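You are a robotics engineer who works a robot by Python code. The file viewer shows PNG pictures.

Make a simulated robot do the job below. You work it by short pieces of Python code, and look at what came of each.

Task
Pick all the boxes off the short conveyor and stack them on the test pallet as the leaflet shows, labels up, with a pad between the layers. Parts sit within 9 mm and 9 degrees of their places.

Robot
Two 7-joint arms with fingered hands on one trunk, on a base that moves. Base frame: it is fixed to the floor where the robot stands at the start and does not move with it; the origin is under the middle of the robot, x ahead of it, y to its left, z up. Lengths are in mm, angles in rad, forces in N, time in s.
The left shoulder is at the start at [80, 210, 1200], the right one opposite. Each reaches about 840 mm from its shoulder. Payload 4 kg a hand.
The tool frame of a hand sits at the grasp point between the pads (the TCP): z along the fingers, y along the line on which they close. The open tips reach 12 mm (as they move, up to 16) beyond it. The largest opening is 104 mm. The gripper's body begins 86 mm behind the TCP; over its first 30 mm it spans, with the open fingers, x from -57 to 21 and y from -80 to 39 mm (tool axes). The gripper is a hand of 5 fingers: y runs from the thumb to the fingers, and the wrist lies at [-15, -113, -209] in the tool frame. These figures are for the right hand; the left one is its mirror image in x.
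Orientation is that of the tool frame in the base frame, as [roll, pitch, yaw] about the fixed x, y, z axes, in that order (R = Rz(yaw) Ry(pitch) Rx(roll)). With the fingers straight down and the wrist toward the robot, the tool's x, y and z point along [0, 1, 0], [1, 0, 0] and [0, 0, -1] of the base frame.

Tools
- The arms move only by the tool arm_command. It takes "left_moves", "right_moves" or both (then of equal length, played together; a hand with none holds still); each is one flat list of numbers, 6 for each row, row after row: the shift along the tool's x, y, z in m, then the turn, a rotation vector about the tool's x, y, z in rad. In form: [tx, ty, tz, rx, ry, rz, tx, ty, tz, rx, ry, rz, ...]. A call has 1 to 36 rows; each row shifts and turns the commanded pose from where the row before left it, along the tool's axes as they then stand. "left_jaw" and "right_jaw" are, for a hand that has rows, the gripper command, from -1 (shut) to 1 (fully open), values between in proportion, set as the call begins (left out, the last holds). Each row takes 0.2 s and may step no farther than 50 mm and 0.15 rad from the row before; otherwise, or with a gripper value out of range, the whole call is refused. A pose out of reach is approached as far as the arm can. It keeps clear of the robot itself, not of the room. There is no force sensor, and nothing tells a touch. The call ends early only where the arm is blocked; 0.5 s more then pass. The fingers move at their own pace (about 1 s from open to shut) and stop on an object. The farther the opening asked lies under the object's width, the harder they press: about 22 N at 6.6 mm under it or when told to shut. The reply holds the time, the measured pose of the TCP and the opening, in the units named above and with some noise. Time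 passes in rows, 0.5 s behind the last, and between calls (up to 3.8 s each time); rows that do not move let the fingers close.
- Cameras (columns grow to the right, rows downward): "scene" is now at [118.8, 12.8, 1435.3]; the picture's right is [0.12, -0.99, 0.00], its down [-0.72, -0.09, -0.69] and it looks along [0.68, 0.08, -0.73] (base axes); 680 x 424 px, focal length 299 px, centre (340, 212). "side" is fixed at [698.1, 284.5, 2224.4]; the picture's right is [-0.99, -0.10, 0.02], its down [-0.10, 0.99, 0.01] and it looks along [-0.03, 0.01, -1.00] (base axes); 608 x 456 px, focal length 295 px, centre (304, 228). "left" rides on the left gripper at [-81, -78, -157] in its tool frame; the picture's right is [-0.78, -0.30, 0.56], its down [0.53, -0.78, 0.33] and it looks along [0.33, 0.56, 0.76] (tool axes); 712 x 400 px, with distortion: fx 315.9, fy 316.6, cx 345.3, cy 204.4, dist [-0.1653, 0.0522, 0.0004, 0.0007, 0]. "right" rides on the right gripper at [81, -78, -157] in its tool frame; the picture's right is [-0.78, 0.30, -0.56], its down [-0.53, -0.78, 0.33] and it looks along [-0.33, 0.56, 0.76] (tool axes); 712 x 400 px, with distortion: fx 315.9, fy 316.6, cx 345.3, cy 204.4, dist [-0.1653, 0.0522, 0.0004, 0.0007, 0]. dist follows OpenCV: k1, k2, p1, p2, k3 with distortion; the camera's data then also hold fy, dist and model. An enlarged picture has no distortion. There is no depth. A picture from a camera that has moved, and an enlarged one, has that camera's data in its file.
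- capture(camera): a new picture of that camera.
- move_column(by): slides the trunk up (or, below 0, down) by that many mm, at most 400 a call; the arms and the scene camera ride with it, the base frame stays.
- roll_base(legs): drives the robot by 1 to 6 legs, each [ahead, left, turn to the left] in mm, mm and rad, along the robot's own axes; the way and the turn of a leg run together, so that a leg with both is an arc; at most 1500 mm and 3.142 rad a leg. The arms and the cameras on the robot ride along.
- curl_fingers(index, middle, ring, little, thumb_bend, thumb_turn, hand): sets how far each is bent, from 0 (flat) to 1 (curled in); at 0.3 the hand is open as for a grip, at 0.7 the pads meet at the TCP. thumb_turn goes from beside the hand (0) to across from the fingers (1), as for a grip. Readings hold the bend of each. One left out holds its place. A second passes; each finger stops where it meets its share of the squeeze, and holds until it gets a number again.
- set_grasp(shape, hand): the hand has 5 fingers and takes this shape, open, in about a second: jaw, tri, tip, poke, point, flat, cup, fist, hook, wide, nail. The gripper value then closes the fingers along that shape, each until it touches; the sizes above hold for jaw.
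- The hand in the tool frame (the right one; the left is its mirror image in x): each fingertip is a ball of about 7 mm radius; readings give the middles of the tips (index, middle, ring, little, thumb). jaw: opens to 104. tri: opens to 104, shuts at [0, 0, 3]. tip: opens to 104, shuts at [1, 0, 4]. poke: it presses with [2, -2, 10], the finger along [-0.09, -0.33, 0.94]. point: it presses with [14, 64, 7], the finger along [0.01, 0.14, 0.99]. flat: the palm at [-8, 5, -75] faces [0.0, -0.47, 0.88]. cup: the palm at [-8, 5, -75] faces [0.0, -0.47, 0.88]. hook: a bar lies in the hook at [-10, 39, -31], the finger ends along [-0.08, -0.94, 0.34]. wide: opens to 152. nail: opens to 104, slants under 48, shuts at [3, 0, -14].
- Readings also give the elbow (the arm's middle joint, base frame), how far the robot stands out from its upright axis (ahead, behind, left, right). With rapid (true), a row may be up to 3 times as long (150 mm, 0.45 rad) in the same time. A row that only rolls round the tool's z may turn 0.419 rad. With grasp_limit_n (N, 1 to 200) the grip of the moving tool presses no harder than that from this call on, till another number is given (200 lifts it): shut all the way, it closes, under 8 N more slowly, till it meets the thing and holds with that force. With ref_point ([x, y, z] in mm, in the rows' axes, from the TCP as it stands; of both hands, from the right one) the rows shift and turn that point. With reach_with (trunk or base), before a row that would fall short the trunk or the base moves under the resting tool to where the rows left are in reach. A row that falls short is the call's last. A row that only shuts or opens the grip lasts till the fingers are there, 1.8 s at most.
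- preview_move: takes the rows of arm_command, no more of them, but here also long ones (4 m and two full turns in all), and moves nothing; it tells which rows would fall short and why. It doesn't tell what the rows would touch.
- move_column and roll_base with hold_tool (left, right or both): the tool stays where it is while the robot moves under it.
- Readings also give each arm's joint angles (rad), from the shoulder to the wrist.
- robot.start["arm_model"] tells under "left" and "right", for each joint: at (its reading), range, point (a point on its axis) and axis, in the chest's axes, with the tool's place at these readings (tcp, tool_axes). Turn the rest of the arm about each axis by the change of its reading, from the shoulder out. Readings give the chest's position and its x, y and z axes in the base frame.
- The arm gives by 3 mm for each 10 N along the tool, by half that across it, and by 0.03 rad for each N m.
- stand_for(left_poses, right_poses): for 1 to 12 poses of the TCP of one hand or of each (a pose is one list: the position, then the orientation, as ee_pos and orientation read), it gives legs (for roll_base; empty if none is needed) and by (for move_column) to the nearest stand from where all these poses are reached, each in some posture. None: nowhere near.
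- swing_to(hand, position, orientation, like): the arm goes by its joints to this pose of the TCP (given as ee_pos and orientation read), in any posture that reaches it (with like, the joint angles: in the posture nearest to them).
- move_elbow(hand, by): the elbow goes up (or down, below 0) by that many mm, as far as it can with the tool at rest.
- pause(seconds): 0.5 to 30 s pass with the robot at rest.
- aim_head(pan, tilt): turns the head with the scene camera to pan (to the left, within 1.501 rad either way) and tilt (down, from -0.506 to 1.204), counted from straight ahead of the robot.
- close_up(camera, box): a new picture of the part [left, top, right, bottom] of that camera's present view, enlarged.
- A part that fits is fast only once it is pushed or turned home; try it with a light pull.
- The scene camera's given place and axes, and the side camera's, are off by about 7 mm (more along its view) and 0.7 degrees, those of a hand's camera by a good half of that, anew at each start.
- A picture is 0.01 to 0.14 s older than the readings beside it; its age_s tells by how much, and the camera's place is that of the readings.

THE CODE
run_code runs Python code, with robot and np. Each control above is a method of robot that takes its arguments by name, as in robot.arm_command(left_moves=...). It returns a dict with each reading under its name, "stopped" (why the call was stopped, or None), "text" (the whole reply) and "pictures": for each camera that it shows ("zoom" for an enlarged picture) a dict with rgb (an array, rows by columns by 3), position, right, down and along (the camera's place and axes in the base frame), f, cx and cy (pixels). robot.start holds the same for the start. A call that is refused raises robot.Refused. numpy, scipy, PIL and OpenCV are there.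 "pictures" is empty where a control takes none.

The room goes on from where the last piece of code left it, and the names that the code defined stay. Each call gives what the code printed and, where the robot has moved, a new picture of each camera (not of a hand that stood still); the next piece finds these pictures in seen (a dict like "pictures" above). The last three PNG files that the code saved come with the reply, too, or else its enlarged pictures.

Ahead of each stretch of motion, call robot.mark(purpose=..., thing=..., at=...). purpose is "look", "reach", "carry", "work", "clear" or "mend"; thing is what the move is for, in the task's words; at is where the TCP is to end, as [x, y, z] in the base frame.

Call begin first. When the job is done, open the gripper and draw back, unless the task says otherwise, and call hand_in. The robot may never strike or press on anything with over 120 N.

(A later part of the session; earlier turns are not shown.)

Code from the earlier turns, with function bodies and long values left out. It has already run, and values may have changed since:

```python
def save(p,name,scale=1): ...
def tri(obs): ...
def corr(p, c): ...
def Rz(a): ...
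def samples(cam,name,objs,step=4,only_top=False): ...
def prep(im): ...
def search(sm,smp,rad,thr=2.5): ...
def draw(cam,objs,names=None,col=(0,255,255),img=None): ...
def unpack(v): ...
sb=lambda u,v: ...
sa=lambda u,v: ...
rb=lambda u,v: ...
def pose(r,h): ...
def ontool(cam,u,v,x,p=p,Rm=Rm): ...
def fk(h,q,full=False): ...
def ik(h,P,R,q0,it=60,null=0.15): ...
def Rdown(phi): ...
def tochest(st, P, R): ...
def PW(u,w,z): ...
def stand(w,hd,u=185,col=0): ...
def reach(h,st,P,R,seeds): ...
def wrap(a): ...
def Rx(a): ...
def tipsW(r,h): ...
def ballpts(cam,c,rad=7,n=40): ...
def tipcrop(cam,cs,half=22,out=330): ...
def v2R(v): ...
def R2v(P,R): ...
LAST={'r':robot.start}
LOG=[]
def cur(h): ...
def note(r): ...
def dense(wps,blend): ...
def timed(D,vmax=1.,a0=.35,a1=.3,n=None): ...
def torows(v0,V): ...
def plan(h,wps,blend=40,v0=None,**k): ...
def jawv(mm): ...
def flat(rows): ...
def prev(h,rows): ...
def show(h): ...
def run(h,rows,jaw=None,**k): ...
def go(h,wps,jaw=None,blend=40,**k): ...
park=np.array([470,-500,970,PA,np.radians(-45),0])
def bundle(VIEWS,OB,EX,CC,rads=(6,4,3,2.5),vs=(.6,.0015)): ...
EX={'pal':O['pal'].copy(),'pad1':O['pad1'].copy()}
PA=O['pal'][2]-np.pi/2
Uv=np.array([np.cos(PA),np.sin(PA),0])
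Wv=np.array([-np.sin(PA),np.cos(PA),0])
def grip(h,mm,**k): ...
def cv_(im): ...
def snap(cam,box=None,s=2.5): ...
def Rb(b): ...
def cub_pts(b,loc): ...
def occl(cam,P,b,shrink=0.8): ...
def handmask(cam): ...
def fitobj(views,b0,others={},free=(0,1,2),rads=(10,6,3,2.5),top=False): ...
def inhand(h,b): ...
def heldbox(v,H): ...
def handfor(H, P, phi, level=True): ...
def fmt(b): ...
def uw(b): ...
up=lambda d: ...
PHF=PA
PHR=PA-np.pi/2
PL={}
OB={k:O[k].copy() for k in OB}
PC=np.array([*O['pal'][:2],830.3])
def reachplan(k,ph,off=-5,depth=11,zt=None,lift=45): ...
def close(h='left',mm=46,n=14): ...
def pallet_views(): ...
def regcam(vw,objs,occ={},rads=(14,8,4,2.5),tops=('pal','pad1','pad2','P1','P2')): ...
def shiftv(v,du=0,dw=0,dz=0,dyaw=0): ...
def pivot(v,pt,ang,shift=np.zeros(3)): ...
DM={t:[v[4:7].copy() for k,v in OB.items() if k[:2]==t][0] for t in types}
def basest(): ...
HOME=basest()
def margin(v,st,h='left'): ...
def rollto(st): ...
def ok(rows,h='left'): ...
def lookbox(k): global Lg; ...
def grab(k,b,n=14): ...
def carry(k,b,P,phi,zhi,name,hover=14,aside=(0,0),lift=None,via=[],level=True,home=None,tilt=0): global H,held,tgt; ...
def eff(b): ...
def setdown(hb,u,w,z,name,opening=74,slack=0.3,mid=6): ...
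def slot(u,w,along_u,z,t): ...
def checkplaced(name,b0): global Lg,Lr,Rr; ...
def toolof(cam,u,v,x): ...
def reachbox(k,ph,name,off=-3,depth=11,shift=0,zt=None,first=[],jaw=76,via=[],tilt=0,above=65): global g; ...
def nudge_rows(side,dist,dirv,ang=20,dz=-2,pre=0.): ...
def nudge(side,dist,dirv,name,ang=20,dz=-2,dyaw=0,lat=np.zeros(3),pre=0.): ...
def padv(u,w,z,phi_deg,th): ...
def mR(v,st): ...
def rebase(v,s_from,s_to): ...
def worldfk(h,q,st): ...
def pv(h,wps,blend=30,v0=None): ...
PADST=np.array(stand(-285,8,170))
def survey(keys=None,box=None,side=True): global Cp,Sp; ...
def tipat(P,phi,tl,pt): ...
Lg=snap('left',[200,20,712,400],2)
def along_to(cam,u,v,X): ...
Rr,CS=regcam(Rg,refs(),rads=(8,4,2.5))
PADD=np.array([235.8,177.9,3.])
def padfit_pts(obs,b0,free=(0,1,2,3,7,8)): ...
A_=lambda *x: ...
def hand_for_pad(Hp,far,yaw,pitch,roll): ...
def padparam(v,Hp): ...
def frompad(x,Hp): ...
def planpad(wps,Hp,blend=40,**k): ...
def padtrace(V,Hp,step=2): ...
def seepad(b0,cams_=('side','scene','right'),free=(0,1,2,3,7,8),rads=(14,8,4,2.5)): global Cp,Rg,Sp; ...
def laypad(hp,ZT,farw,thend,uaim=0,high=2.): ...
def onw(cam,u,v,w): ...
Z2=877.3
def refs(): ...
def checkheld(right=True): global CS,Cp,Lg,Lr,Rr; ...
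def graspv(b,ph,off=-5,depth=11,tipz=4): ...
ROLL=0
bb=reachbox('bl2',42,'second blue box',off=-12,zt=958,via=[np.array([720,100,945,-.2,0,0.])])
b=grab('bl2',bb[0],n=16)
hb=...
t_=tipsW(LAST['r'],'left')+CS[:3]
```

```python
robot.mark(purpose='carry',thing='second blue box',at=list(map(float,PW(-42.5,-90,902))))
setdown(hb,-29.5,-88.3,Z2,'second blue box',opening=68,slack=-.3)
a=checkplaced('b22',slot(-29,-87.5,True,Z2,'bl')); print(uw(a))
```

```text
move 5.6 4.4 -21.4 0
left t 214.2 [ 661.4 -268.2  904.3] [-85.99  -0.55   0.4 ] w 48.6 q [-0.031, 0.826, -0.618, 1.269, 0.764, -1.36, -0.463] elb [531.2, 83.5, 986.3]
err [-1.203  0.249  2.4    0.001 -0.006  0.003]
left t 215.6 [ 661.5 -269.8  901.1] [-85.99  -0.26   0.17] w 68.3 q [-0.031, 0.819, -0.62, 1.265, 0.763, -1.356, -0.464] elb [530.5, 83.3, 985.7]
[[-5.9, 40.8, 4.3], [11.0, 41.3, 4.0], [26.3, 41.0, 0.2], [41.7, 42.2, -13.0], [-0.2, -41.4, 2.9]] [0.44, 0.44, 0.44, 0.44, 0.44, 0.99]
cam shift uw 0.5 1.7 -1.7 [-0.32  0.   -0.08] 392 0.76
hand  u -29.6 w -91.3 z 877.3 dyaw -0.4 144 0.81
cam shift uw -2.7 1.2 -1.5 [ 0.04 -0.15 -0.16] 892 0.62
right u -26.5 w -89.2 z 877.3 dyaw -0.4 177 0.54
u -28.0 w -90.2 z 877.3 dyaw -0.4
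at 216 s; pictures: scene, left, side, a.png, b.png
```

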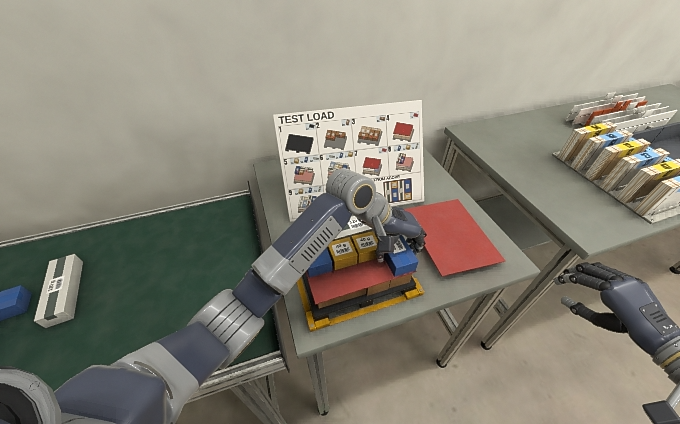

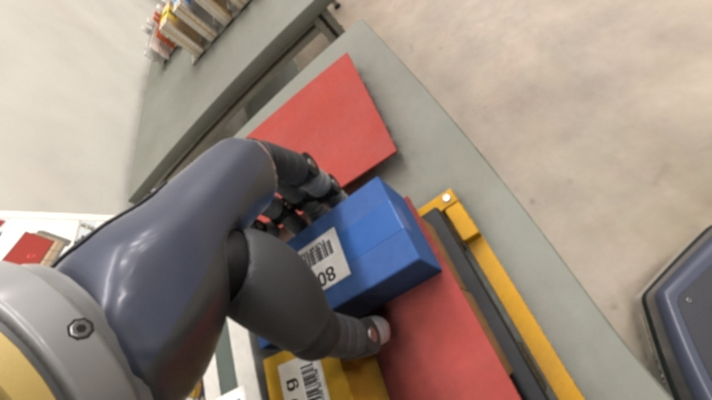

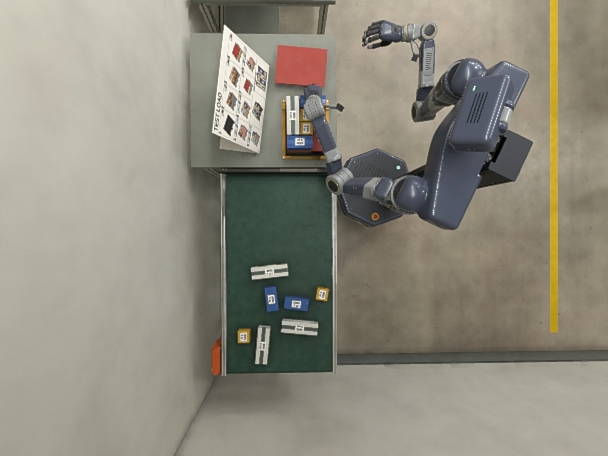

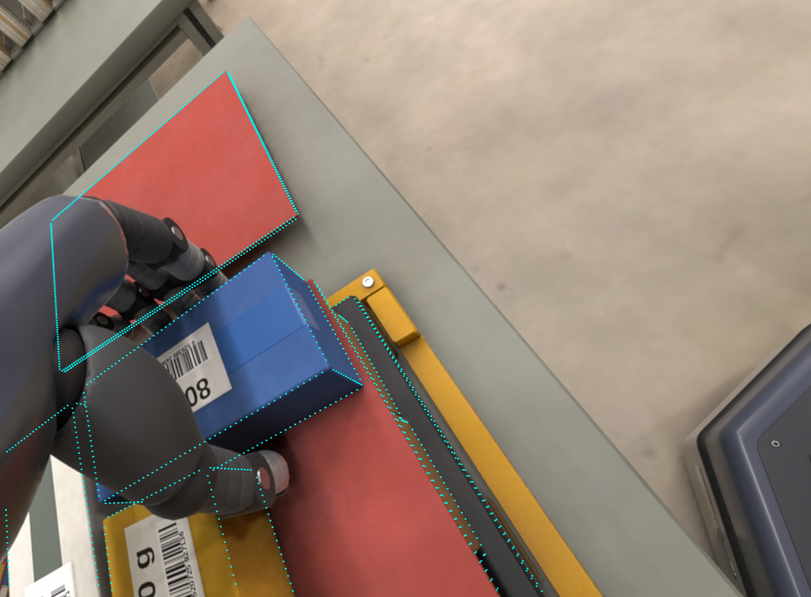

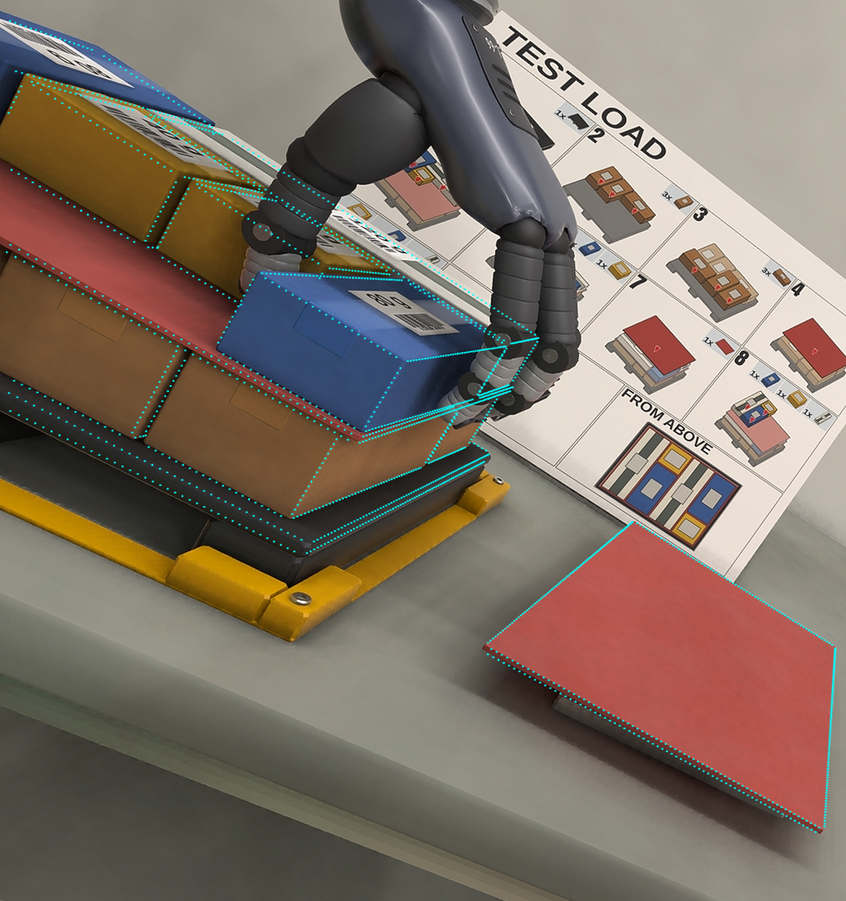

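```python
PL['b22']=slot(-29,-90.5,True,Z2,'bl')
b=OB['wh4']; g_=graspv(b,wrap(b[2]-np.pi/2),-2,9); g_=pivot(g_,np.array([0,34,4.]),-8); print(g_)
for s in (300,340,380,420,460):
    st=HOME+np.r_[s*Wv[:2],0,0]; print(s,st[:2].round(),margin(g_,st),margin(g_+up(65),st))
```

```text
[800.678 862.569 823.969   0.007  -0.14    0.   ]
300 [155. 281.] 0.24879087597062033 0.46871801800665125
340 [151. 321.] 0.551818930371926 0.6588400086053179
380 [147. 360.] 0.7041536588719852 0.6946088889825535
420 [143. 400.] 0.7420359736459647 0.7285772073259258
460 [139. 440.] 0.7779950123622474 0.7617394948160034
at 216 s; pictures: none, as the robot has not moved
```

```python
bb=reachbox('wh4',0,'second white box',off=-2,depth=9,shift=350,zt=965,tilt=-8,jaw=76)
```

```text
22 rows: every row is in reach
left t 221.4 [839.3 510.5 889.5] [ 0.42 -7.77 -0.06] w 76.0 q [1.166, 0.942, -0.051, 0.808, 0.6, -1.192, -0.834] elb [489.2, 321.2, 1009.9]
base [152.4   333.     -0.343   2.5  ]
5 rows: every row is in reach
left t 225.6 [799.3 862.5 823.4] [ 0.55 -8.11 -0.17] w 76.0 q [1.161, 0.881, -0.024, 0.691, 0.644, -1.051, -0.962] elb [446.0, 662.4, 995.7]
err [-1.378 -0.069 -0.569  0.003 -0.002 -0.003]
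wh4 xy 804.2 865.7 z 799.2 yaw 90.4 tilt 0.0 0.0 182 0.92 moved [3.27 1.13 0.  ] in tool [ 3.1  6.3 -9.6]
at 226 s; pictures: scene, right, left, side, a.png
```

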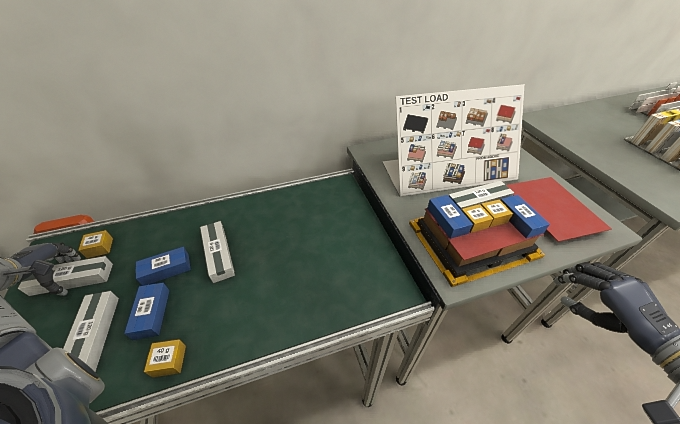

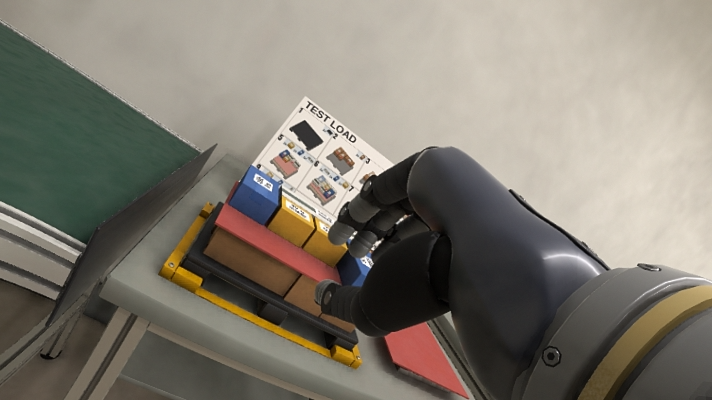

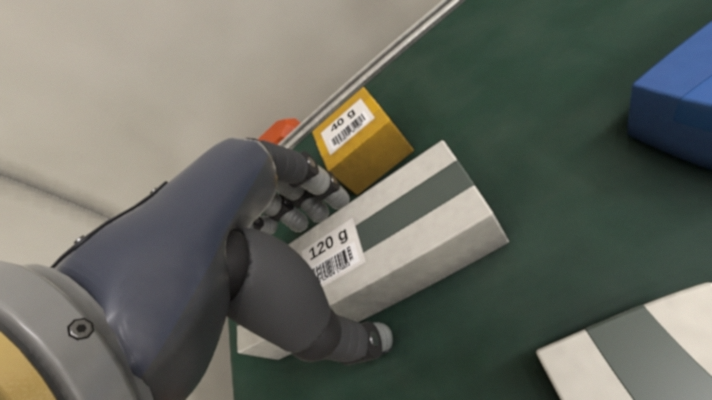

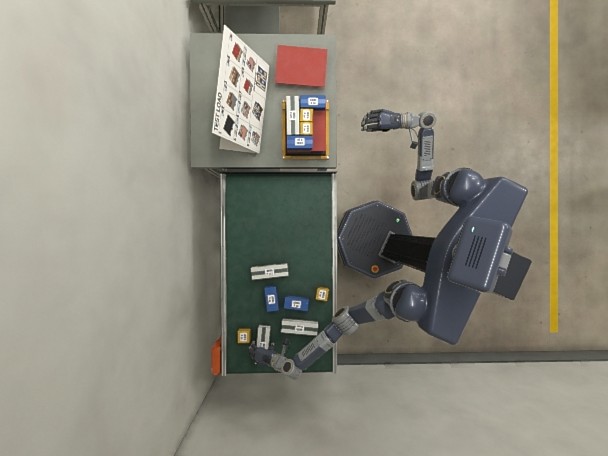

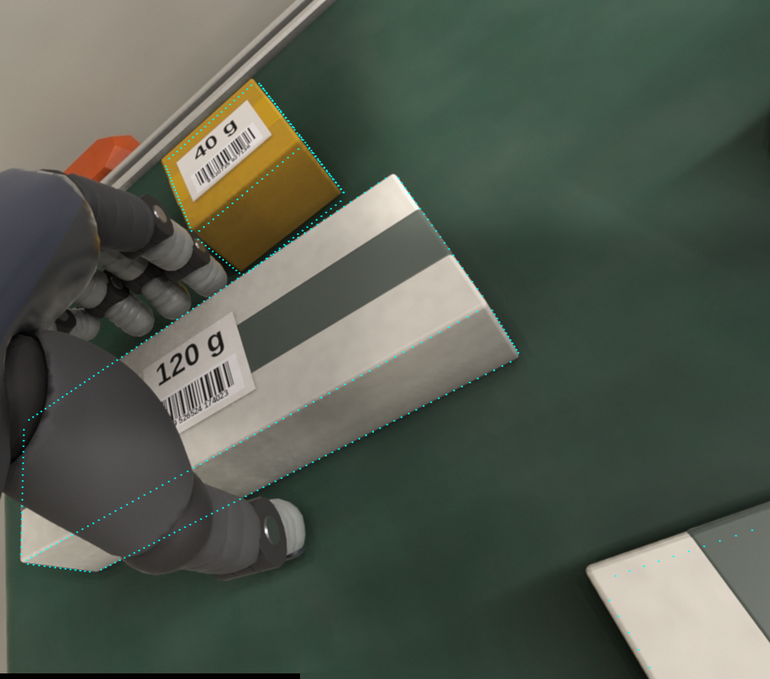

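```python
def grabc(k,b,n=14,mm=46):
    OB[k][:3]=b[:3]; c=cur('left'); R=v2R(c); yh=R[:,1].copy(); yh[2]=0; yh/=np.linalg.norm(yh)
    d=(np.r_[b[:2],0]-(c[:3]+R@[0,0,4])*[1,1,0])@yh; print('centre by',round(d,1))
    if abs(d)>2:
        t=c.copy(); t[:3]+=yh*d; rows=torows(c,[t,t])
        r=note(robot.arm_command(left_moves=flat(rows),left_jaw=jawv(mm),grasp_limit_n=n)); show('left'); print(r['left_fingertips'])
    else: close(mm=mm,n=n)
    b,f=lookbox(k); return b
b=grabc('wh4',bb[0],n=16); print(LAST['r']['left_grip_width'])
```

```text
centre by 4.3
left t 227.2 [804.8 863.3 824.6] [ 0.55 -8.11 -0.17] w 47.8 q [1.155, 0.895, -0.024, 0.667, 0.644, -1.04, -0.963] elb [449.1, 661.7, 998.6]
[[-6.4, 32.3, 3.7], [11.5, 32.5, 3.8], [26.4, 32.1, 0.4], [41.4, 31.1, -12.2], [0.2, -32.6, 3.1]]
wh4 xy 806.6 867.4 z 799.2 yaw 92.9 tilt 0.0 0.0 175 0.67 moved [2.49 1.66 0.04] in tool [ 4.   3.2 -8.8]
47.8
at 227 s; pictures: scene, left, side, a.png
```

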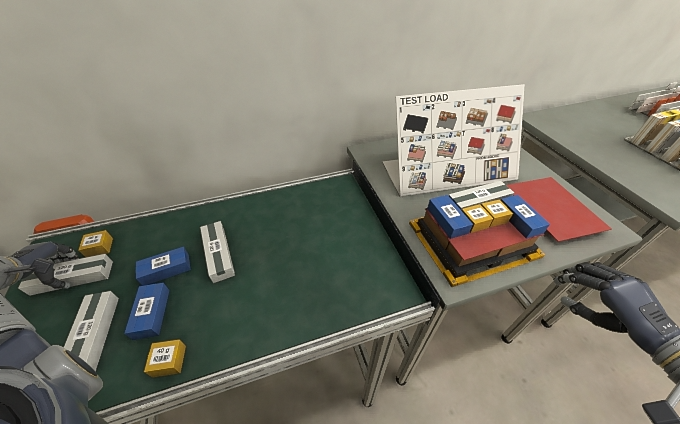

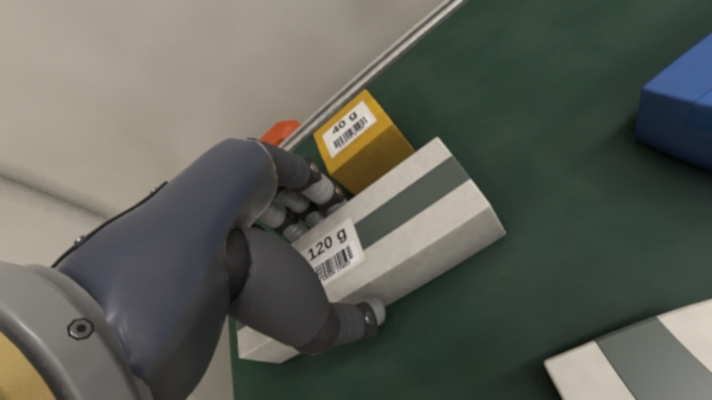

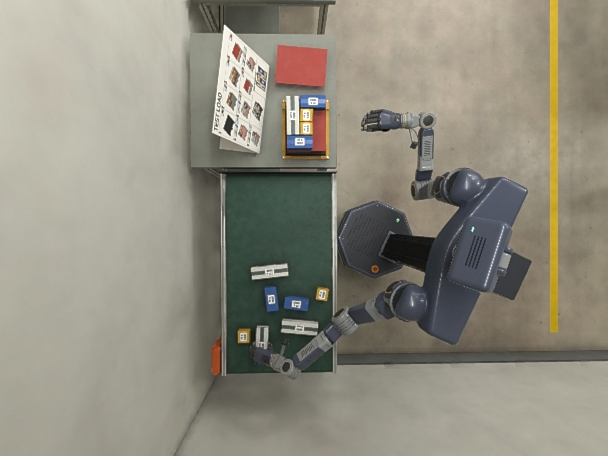

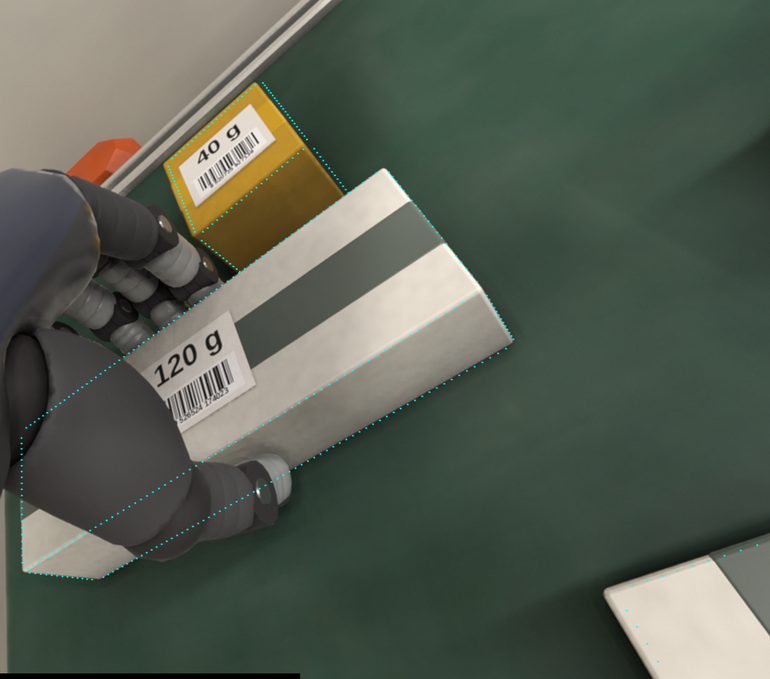

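```python
b2,n,f=fitobj([Lg],b,others={j:OB[j] for j in OB if j!='wh4'},free=(0,1,2,3,7,8),rads=(8,4,2.5)); print(fmt(b2),n,f)
P,R=pose(LAST['r'],'left'); print((R.T@(cub_pts(b2,[0,0,1])[0]-P)).round(1))
print(cub_pts(b2,[[.5,.5,0],[.5,-.5,0],[-.5,.5,0],[-.5,-.5,0]]))
print((tipsW(LAST['r'],'left')-cub_pts(b2,[0,0,1]))@Rb(b2))
save(draw(Lg,{'b':b2}),'a.png',.8)
```

```text
xy 807.4 867.5 z 798.5 yaw 93.1 tilt -0.7 -0.2 179 0.89
[ 4.   3.4 -8. ]
[[775.766 950.695 798.391]
 [829.737 953.66  799.098]
 [785.08  781.27  797.921]
 [839.05  784.235 798.628]]
[[-11.816 -29.691  -7.842]
 [  6.055 -30.718  -8.029]
 [ 20.998 -30.567  -4.804]
 [ 36.179 -28.649   7.468]
 [ -2.333  34.384 -15.615]]
at 227 s; pictures: a.png
```

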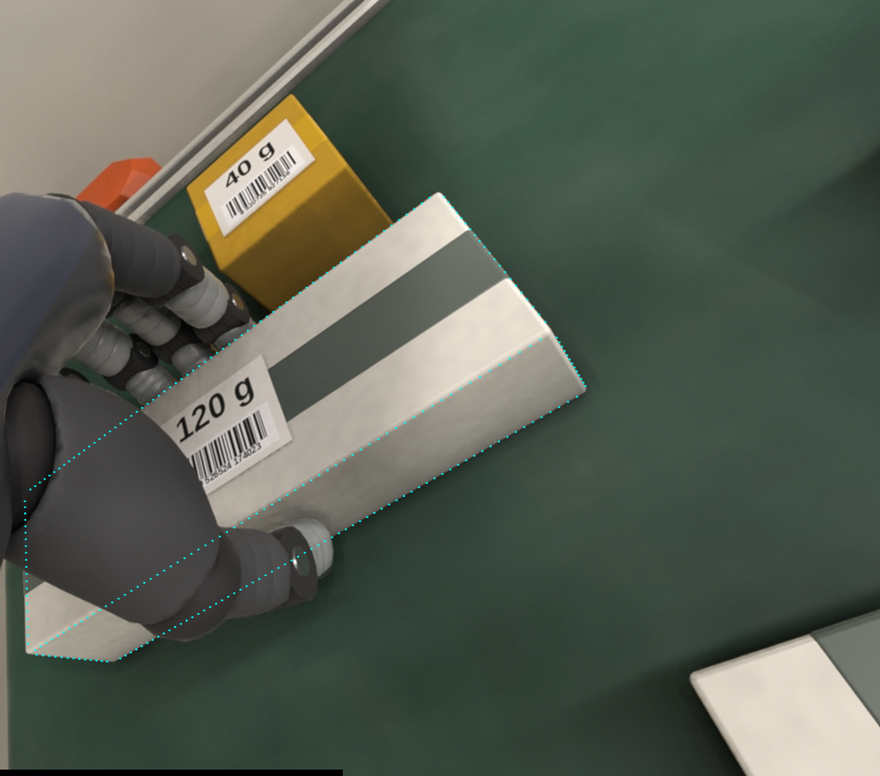

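```python
if carry('wh4',b,PW(-79.5,29,Z2+1.5),PHF,965,'second white box',hover=18):
    hb=checkheld()
```

```text
20 rows: every row is in reach
left t 232.2 [578.1 190.5 961.1] [ 3.29 -8.23  0.29] w 48.4 q [-0.424, 0.564, -0.487, 1.822, -0.553, -2.009, 0.955] elb [409.6, 405.9, 940.7]
base [185.4   -20.2    -0.345   1.8  ]
4 rows: every row is in reach
left t 236.0 [ 612.2 -157.6  922. ] [ 3.29 -8.   -0.12] w 48.1 q [-0.398, 0.445, -0.496, 1.813, -0.569, -1.89, 1.009] elb [422.0, 81.0, 925.1]
err [-0.082 -0.084 -0.153 -0.003  0.002  0.001] [[-6.4, 32.3, 3.7], [11.5, 32.5, 3.8], [26.4, 32.1, 0.4], [42.2, 29.9, -13.2], [-0.3, -33.3, 3.6]]
pred  u -79.6 w 28.9 z 896.6 dyaw -0.2 tilt 0.1 -0.1
cam shift uw 1.2 1.3 -1.9 [-0.39  0.12 -0.13] 771 0.73
hand  u -79.0 w 29.4 z 895.5 dyaw -0.4 tilt -1.4 1.1 182 0.91
cam shift uw -2.2 -0.1 -2.0 [-0.09 -0.21  0.06] 976 0.56
joint u -79.5 w 29.4 z 896.4 dyaw -0.7 tilt -1.5 1.4 288 0.67
at 236 s; pictures: scene, right, left, side, b.png, a.png
```

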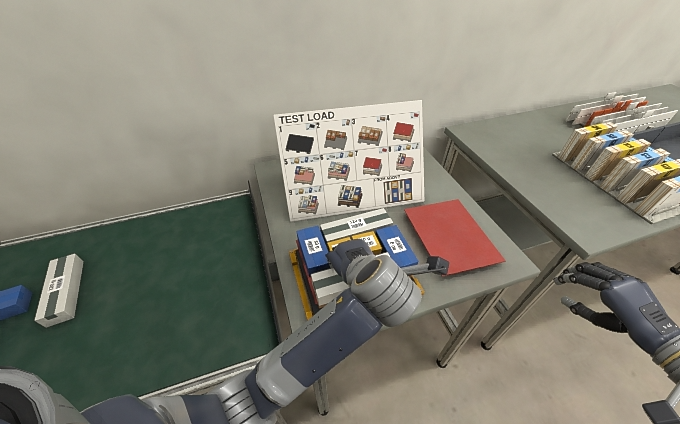

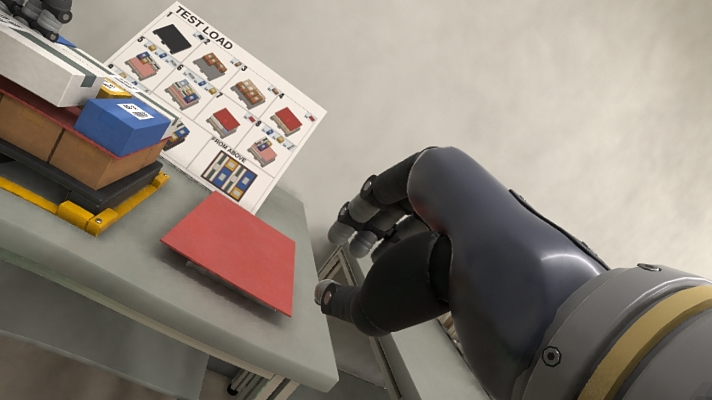

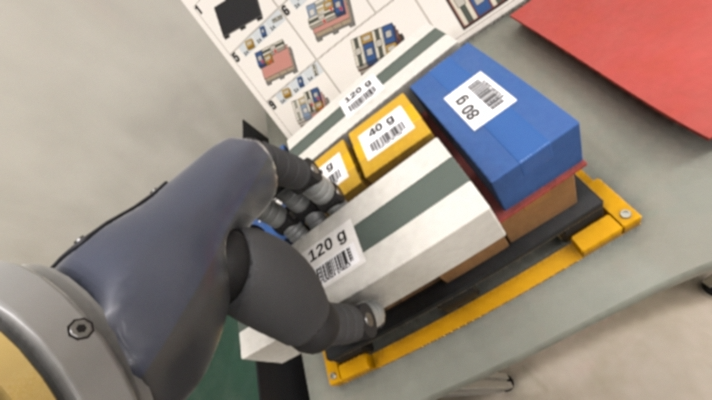

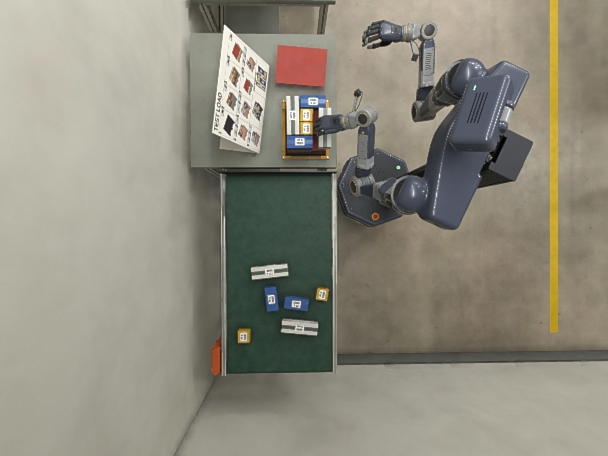

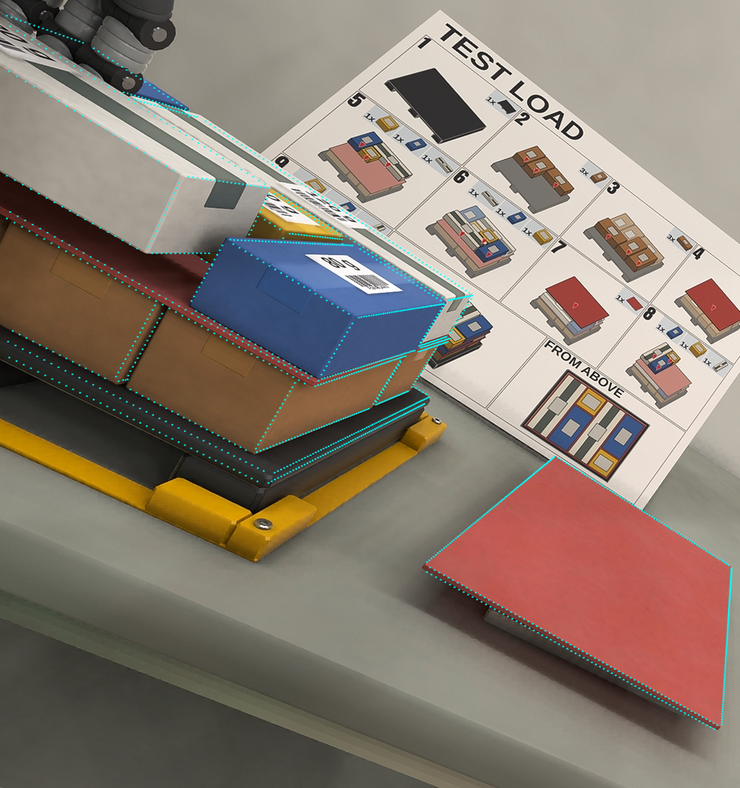

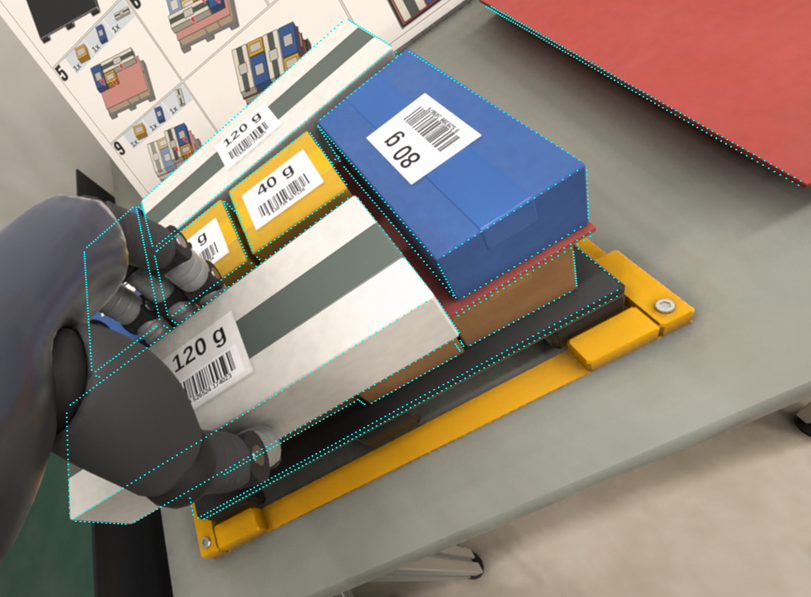

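```python
setdown(hb,-79,29.3,Z2,'second white box',opening=57,slack=0.)
a=checkplaced('w22',slot(-79,29,False,Z2,'wh')); print(uw(a))
T=tipsW(LAST['r'],'left'); print(np.c_[(T-PC)@Uv,(T-PC)@Wv,T[:,2]].round(1))
```

```text
move 1.0 -0.6 -19.1 0
left t 236.9 [ 612.8 -156.9  903.2] [ 3.18 -8.11 -0.12] w 48.1 q [-0.389, 0.403, -0.499, 1.785, -0.578, -1.831, 1.038] elb [414.6, 91.1, 918.5]
err [-0.503  1.222  0.277 -0.002 -0.002 -0.   ]
left t 237.8 [ 612.4 -157.6  901.2] [ 3.18 -8.   -0.12] w 57.9 q [-0.389, 0.4, -0.499, 1.785, -0.578, -1.827, 1.04] elb [410.5, 87.0, 921.2]
[[-7.0, 36.0, 3.6], [11.3, 35.6, 3.9], [27.3, 35.6, 0.1], [41.9, 33.5, -12.9], [0.8, -37.2, 3.7]] [0.47, 0.48, 0.48, 0.51, 0.47, 1.0]
cam shift uw 0.1 1.9 -0.7 [-0.37  0.18 -0.09] 732 0.64
hand  u -78.6 w 29.3 z 877.3 dyaw -0.2 175 0.84
cam shift uw -2.8 -0.9 -1.6 [-0.02 -0.2   0.1 ] 1035 0.62
right u -77.0 w 30.8 z 877.3 dyaw 0.4 110 0.59
u -77.8 w 30.0 z 877.3 dyaw 0.1
[[ -45.6   16.3  902.7]
 [ -45.2   34.6  902.3]
 [ -45.    50.6  906. ]
 [ -48.2   65.4  918.6]
 [-117.7   27.4  892.4]]
at 238 s; pictures: scene, left, side, a.png, b.png
```

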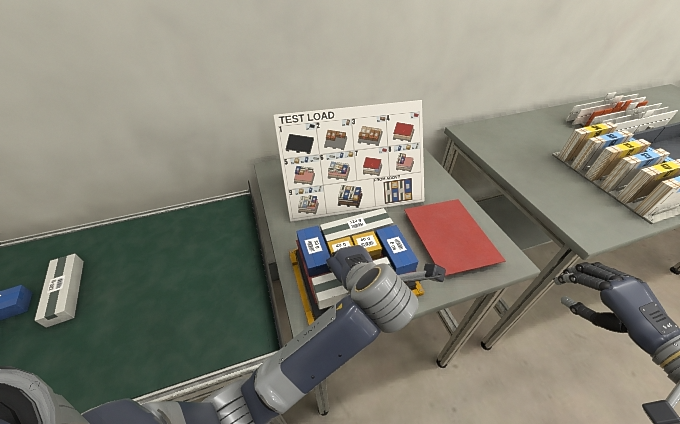

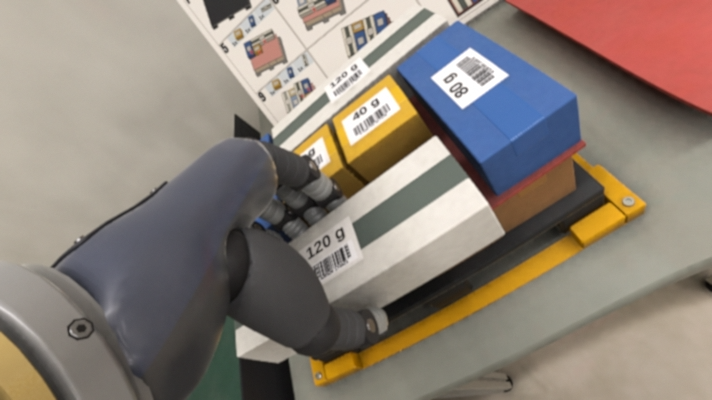

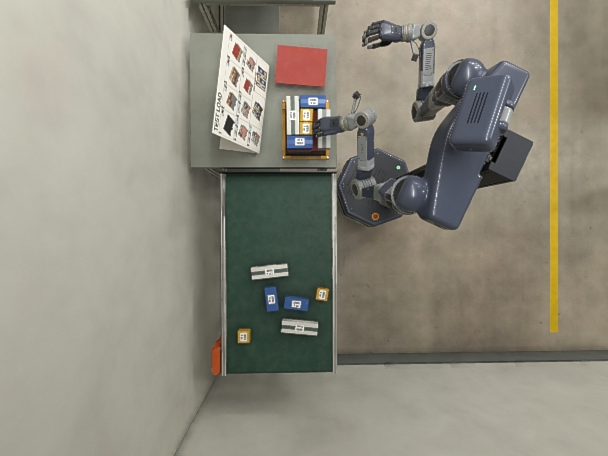

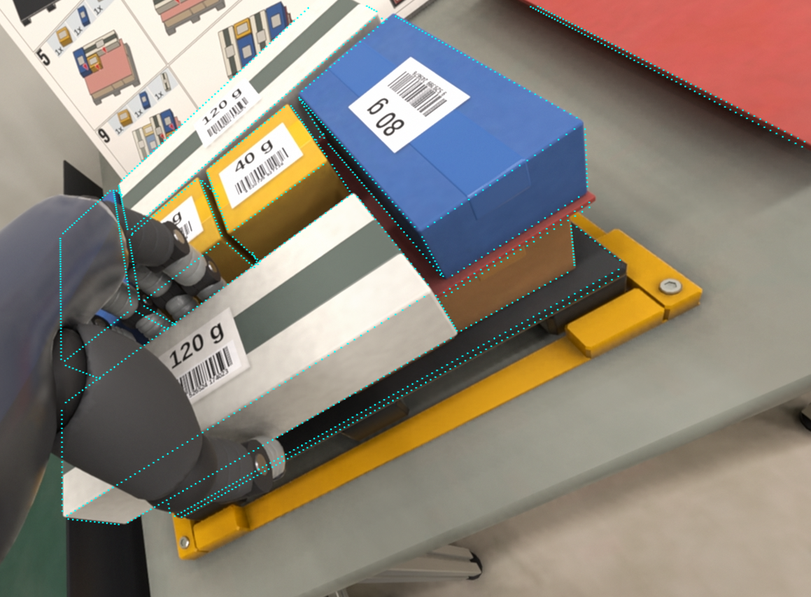

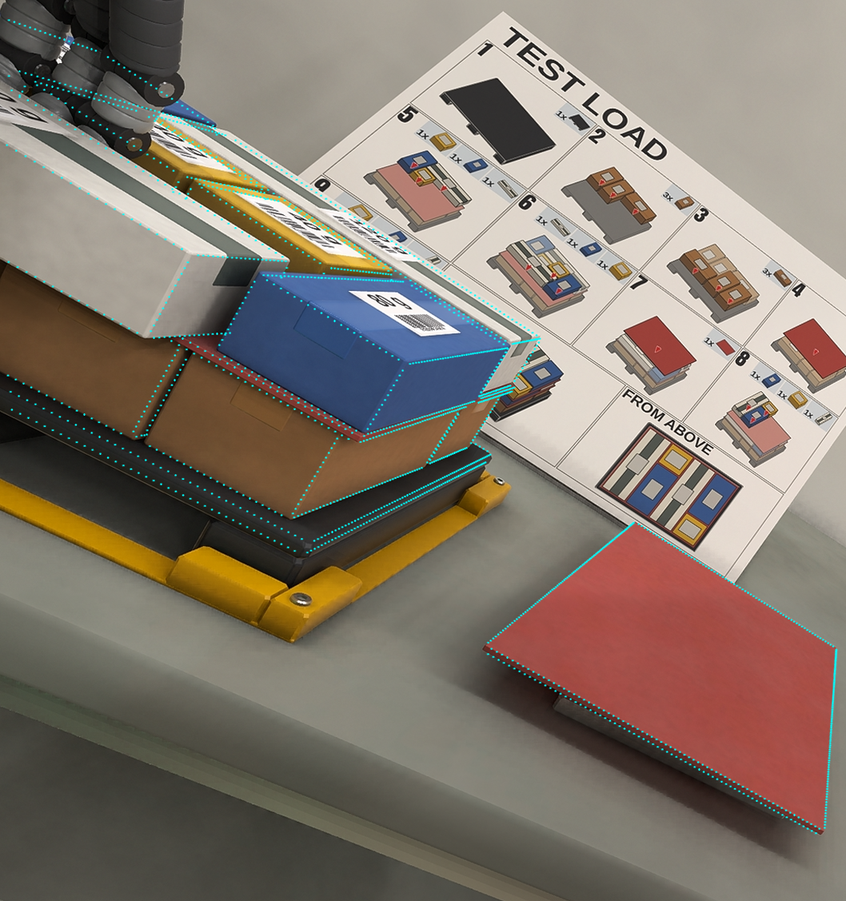

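```python
if nudge('thumb',22.3,Uv,'second white box',ang=17,dz=2,pre=2.8):
    a=checkplaced('w22',slot(-58,29,False,Z2,'wh')); print(uw(a))
    T=tipsW(LAST['r'],'left'); print(np.c_[(T-PC)@Uv,(T-PC)@Wv,T[:,2]].round(1))
```

```text
7 rows: every row is in reach
left t 239.7 [ 631.6 -155.9  916.6] [  3.27 -24.79  -0.25] w 57.3 q [-0.377, 0.304, -0.604, 1.773, -0.883, -1.67, 1.122] elb [395.0, 108.3, 910.4]
[ 1.179 -0.332  3.166  0.001  0.004 -0.002]
cam shift uw -0.3 1.7 -2.9 [-0.31 -0.03 -0.11] 872 0.72
hand  u -58.9 w 30.4 z 877.3 dyaw 2.7 170 0.91
cam shift uw -2.8 -0.6 -1.4 [-0.06 -0.18  0.09] 1040 0.65
right u -56.5 w 32.3 z 877.3 dyaw 3.0 116 0.66
u -57.7 w 31.4 z 877.3 dyaw 2.9
[[-28.3  16.2 928.5]
 [-28.4  34.5 927.5]
 [-28.6  50.6 931.3]
 [-29.2  65.6 943.9]
 [-94.3  26.9 897.6]]
at 240 s; pictures: scene, left, side, a.png, b.png
```

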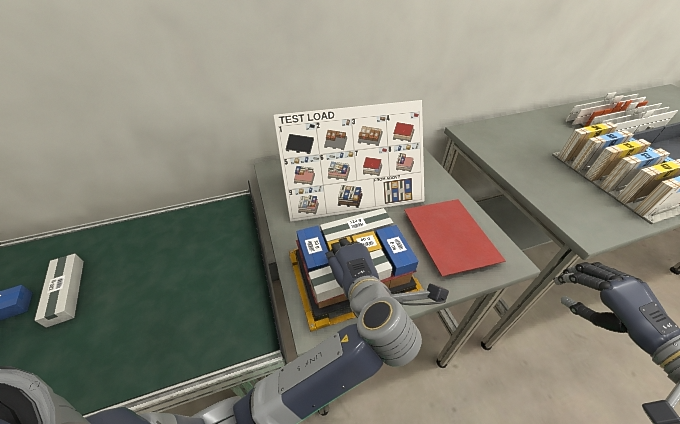

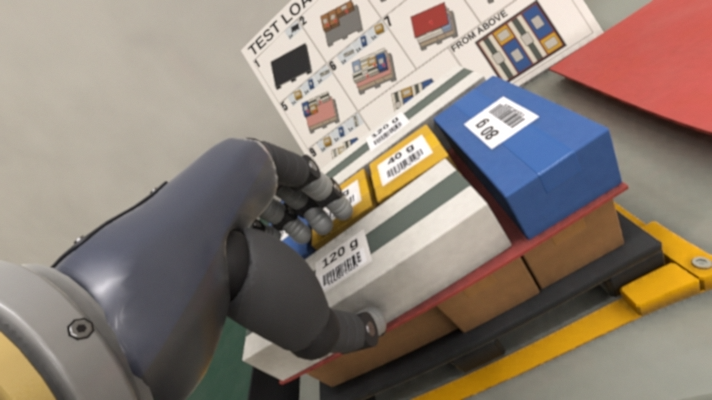

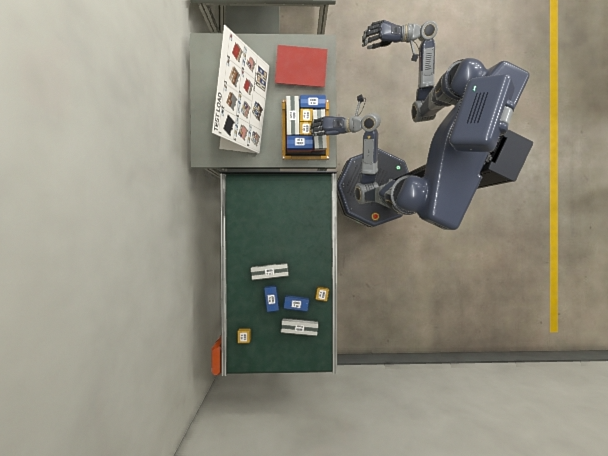

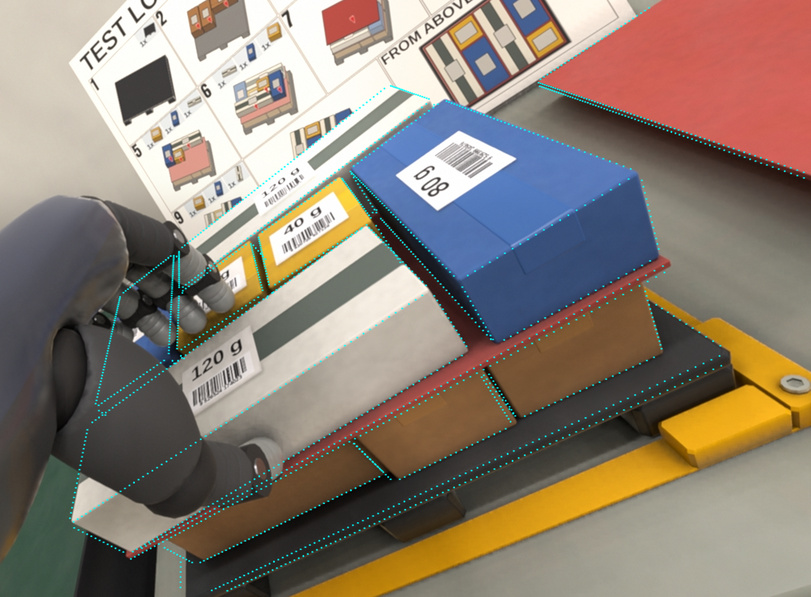

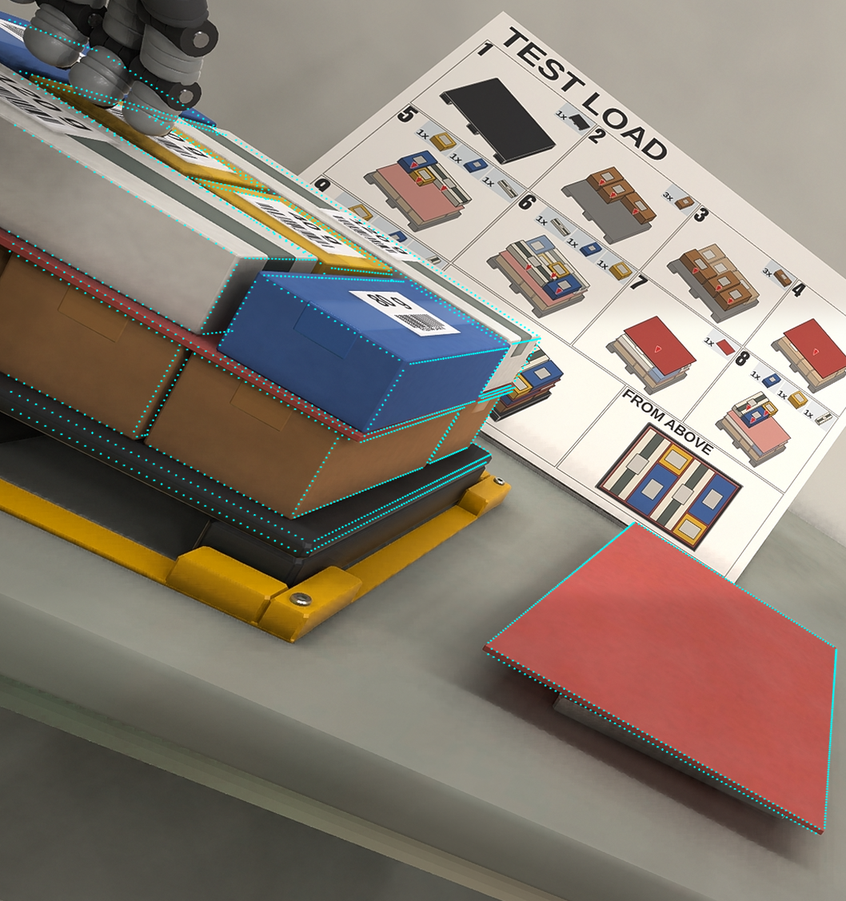

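```python
PL['w22']=np.r_[PW(-58.5,30.8,0)[:2],PA+np.pi/2+np.radians(2.8),Z2,DM['wh']]
last=None
for r in LOG:
    v=R2v(*pose(r,'right')); st=r['robot x, y, heading']; L=R2v(*pose(r,'left'))
    if 120<r['clock']<185 or last is None:
        if last is None or np.abs(v-last)[:3].max()>1.5 or abs(r['right_grip_width']-lw)>1.5:
            T=tipsW(r,'right')
            print(r['clock'],'uwz',np.round([(v[:3]-PC)@Uv,(v[:3]-PC)@Wv,v[2]],1),np.degrees(v[3:]).round(1),'w',r['right_grip_width'],'thumb',np.round([(T[4]-PC)@Uv,(T[4]-PC)@Wv,T[4,2]],1),'idx',np.round([(T[0]-PC)@Uv,(T[0]-PC)@Wv,T[0,2]],1),'base',np.round(st,2),'q',r['right_joint angles'],'L',L[:3].round(),np.degrees(L[3:]).round())
    last=v; lw=r['right_grip_width']
print(PADD, 'thumb' in globals(), globals().get('thumb'))
```

```text
2.3 uwz [ -62.5  -64.5 1096.1] [-19.8   0.1  -0.1] w 103.6 thumb [-115.6  -39.  1094.2] idx [  -6.8  -83.6 1093. ] base [185.6  -17.7   -0.34] q [-0.716, 1.049, 0.384, 1.747, -0.639, -2.004, -0.089] L [ 718.  232. 1066.] [-20.   0.  -0.]
121.2 uwz [-108.2 -304.2  828.1] [  5.9 -61.9   0.4] w 15.3 thumb [-112.9 -304.5  814. ] idx [ -98.1 -298.8  838.3] base [ 199.6  -267.2     0.15] q [1.206, -0.55, -0.126, 1.609, 1.925, -1.187, -2.203] L [501. 170. 934.] [26.  0. -0.]
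122.7 uwz [-108.4 -303.9  830.1] [  5.8 -63.2   0. ] w 4.5 thumb [-110.7 -301.   821. ] idx [-101.9 -292.6  833.7] base [ 199.6  -267.2     0.15] q [1.213, -0.546, -0.129, 1.597, 1.948, -1.203, -2.224] L [501. 170. 934.] [26.  0. -0.]
125.0 uwz [-104.7 -297.8  937.7] [  8.5 -76.3   0.7] w 2.2 thumb [-104.3 -295.6  932.8] idx [ -99.3 -289.4  943.6] base [ 199.6  -267.2     0.15] q [1.204, -0.572, -0.162, 1.792, 2.065, -1.269, -2.114] L [501. 170. 934.] [26.  0. -0.]
130.1 uwz [   7.4 -101.9  985.8] [122.7 -78.8 -27.6] w 1.9 thumb [   8.3 -101.7  979.8] idx [  1.4 -96.5 990.2] base [ 199.6  -267.2     0.15] q [0.469, 0.627, -0.527, 0.822, 2.33, -1.724, -1.798] L [501. 171. 933.] [26.  0. -0.]
131.5 uwz [   3.1 -105.8  956.7] [129.2 -78.1 -32.7] w 2.0 thumb [   3.9 -105.2  951.1] idx [  -3.1 -100.5  961. ] base [ 199.6  -267.2     0.15] q [0.44, 0.654, -0.524, 0.684, 2.314, -1.82, -1.897] L [501. 171. 933.] [26.  0. -0.]
133.6 uwz [   3.1 -122.8  882.9] [ 96.3 -57.3  -0.5] w 5.0 thumb [   4.6 -127.8  870.3] idx [  -2.8 -115.3  886.4] base [ 199.6  -267.2     0.15] q [0.6, 0.642, -0.681, 0.798, 2.025, -1.663, -1.801] L [501. 171. 933.] [26.  0. -0.]
134.9 uwz [   3.4 -122.4  882.6] [ 96.1 -57.1  -0.2] w 20.0 thumb [   2.7 -130.7  864.3] idx [  -3.  -109.5  895.6] base [ 199.6  -267.2     0.15] q [0.6, 0.642, -0.681, 0.799, 2.021, -1.66, -1.796] L [501. 171. 933.] [26.  0. -0.]
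136.3 uwz [  -2.2 -149.2  893.4] [ 96.  -57.1  -0.1] w 20.0 thumb [  -2.9 -157.5  875.1] idx [  -8.6 -136.3  906.4] base [ 199.6  -267.2     0.15] q [0.658, 0.651, -0.665, 0.826, 2.007, -1.716, -1.756] L [501. 171. 933.] [26.  0. -0.]
138.0 uwz [  -1.  -117.3  896.7] [ 96.1 -57.1  -0.2] w 20.0 thumb [  -1.7 -125.6  878.4] idx [  -7.4 -104.4  909.7] base [ 199.6  -267.2     0.15] q [0.606, 0.621, -0.658, 0.876, 2.0, -1.648, -1.738] L [501. 171. 933.] [26.  0. -0.]
141.1 uwz [ -56.8 -380.   969.3] [ 33.6 -44.9   0.2] w 20.0 thumb [ -67.7 -385.   953.1] idx [ -46.2 -367.2  979.3] base [ 199.6  -267.2     0.15] q [1.429, 0.192, -0.435, 1.798, 1.466, -1.477, -1.148] L [501. 171. 933.] [26.  0. -0.]
143.3 uwz [-261.9 -304.7  970.4] [  5.5 -44.8   0.2] w 20.0 thumb [-273.9 -303.9  954.2] idx [-246.5 -298.4  980.3] base [180.5  -22.4   -0.35] q [1.429, 0.194, -0.435, 1.798, 1.468, -1.478, -1.148] L [659. 221. 933.] [-2.  0. -0.]
152.2 uwz [-261.4 -306.1  969.4] [  5.3 -45.1   0.2] w 20.0 thumb [-273.4 -305.3  953.2] idx [-246.1 -300.   979.4] base [180.5  -22.3   -0.35] q [1.429, 0.192, -0.435, 1.798, 1.468, -1.48, -1.15] L [ 695. -153.  922.] [ 3. -0.  0.]
177.0 uwz [-261.3 -306.1  970.3] [  5.2 -45.    0.2] w 20.0 thumb [-273.3 -305.2  954.1] idx [-245.9 -299.9  980.3] base [180.5  -22.3   -0.35] q [1.431, 0.194, -0.433, 1.801, 1.47, -1.482, -1.145] L [ 768. -209.  922.] [5. 0. 0.]
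183.6 uwz [-260.1 -304.1  970. ] [  5.3 -44.9   0.2] w 20.0 thumb [-272.1 -303.3  953.8] idx [-244.7 -297.9  980. ] base [180.5  -22.3   -0.35] q [1.431, 0.192, -0.433, 1.798, 1.468, -1.48, -1.15] L [971. 304. 892.] [ 6. -0.  7.]
[235.8 177.9   3. ] False None
at 240 s; pictures: none, as the robot has not moved
```

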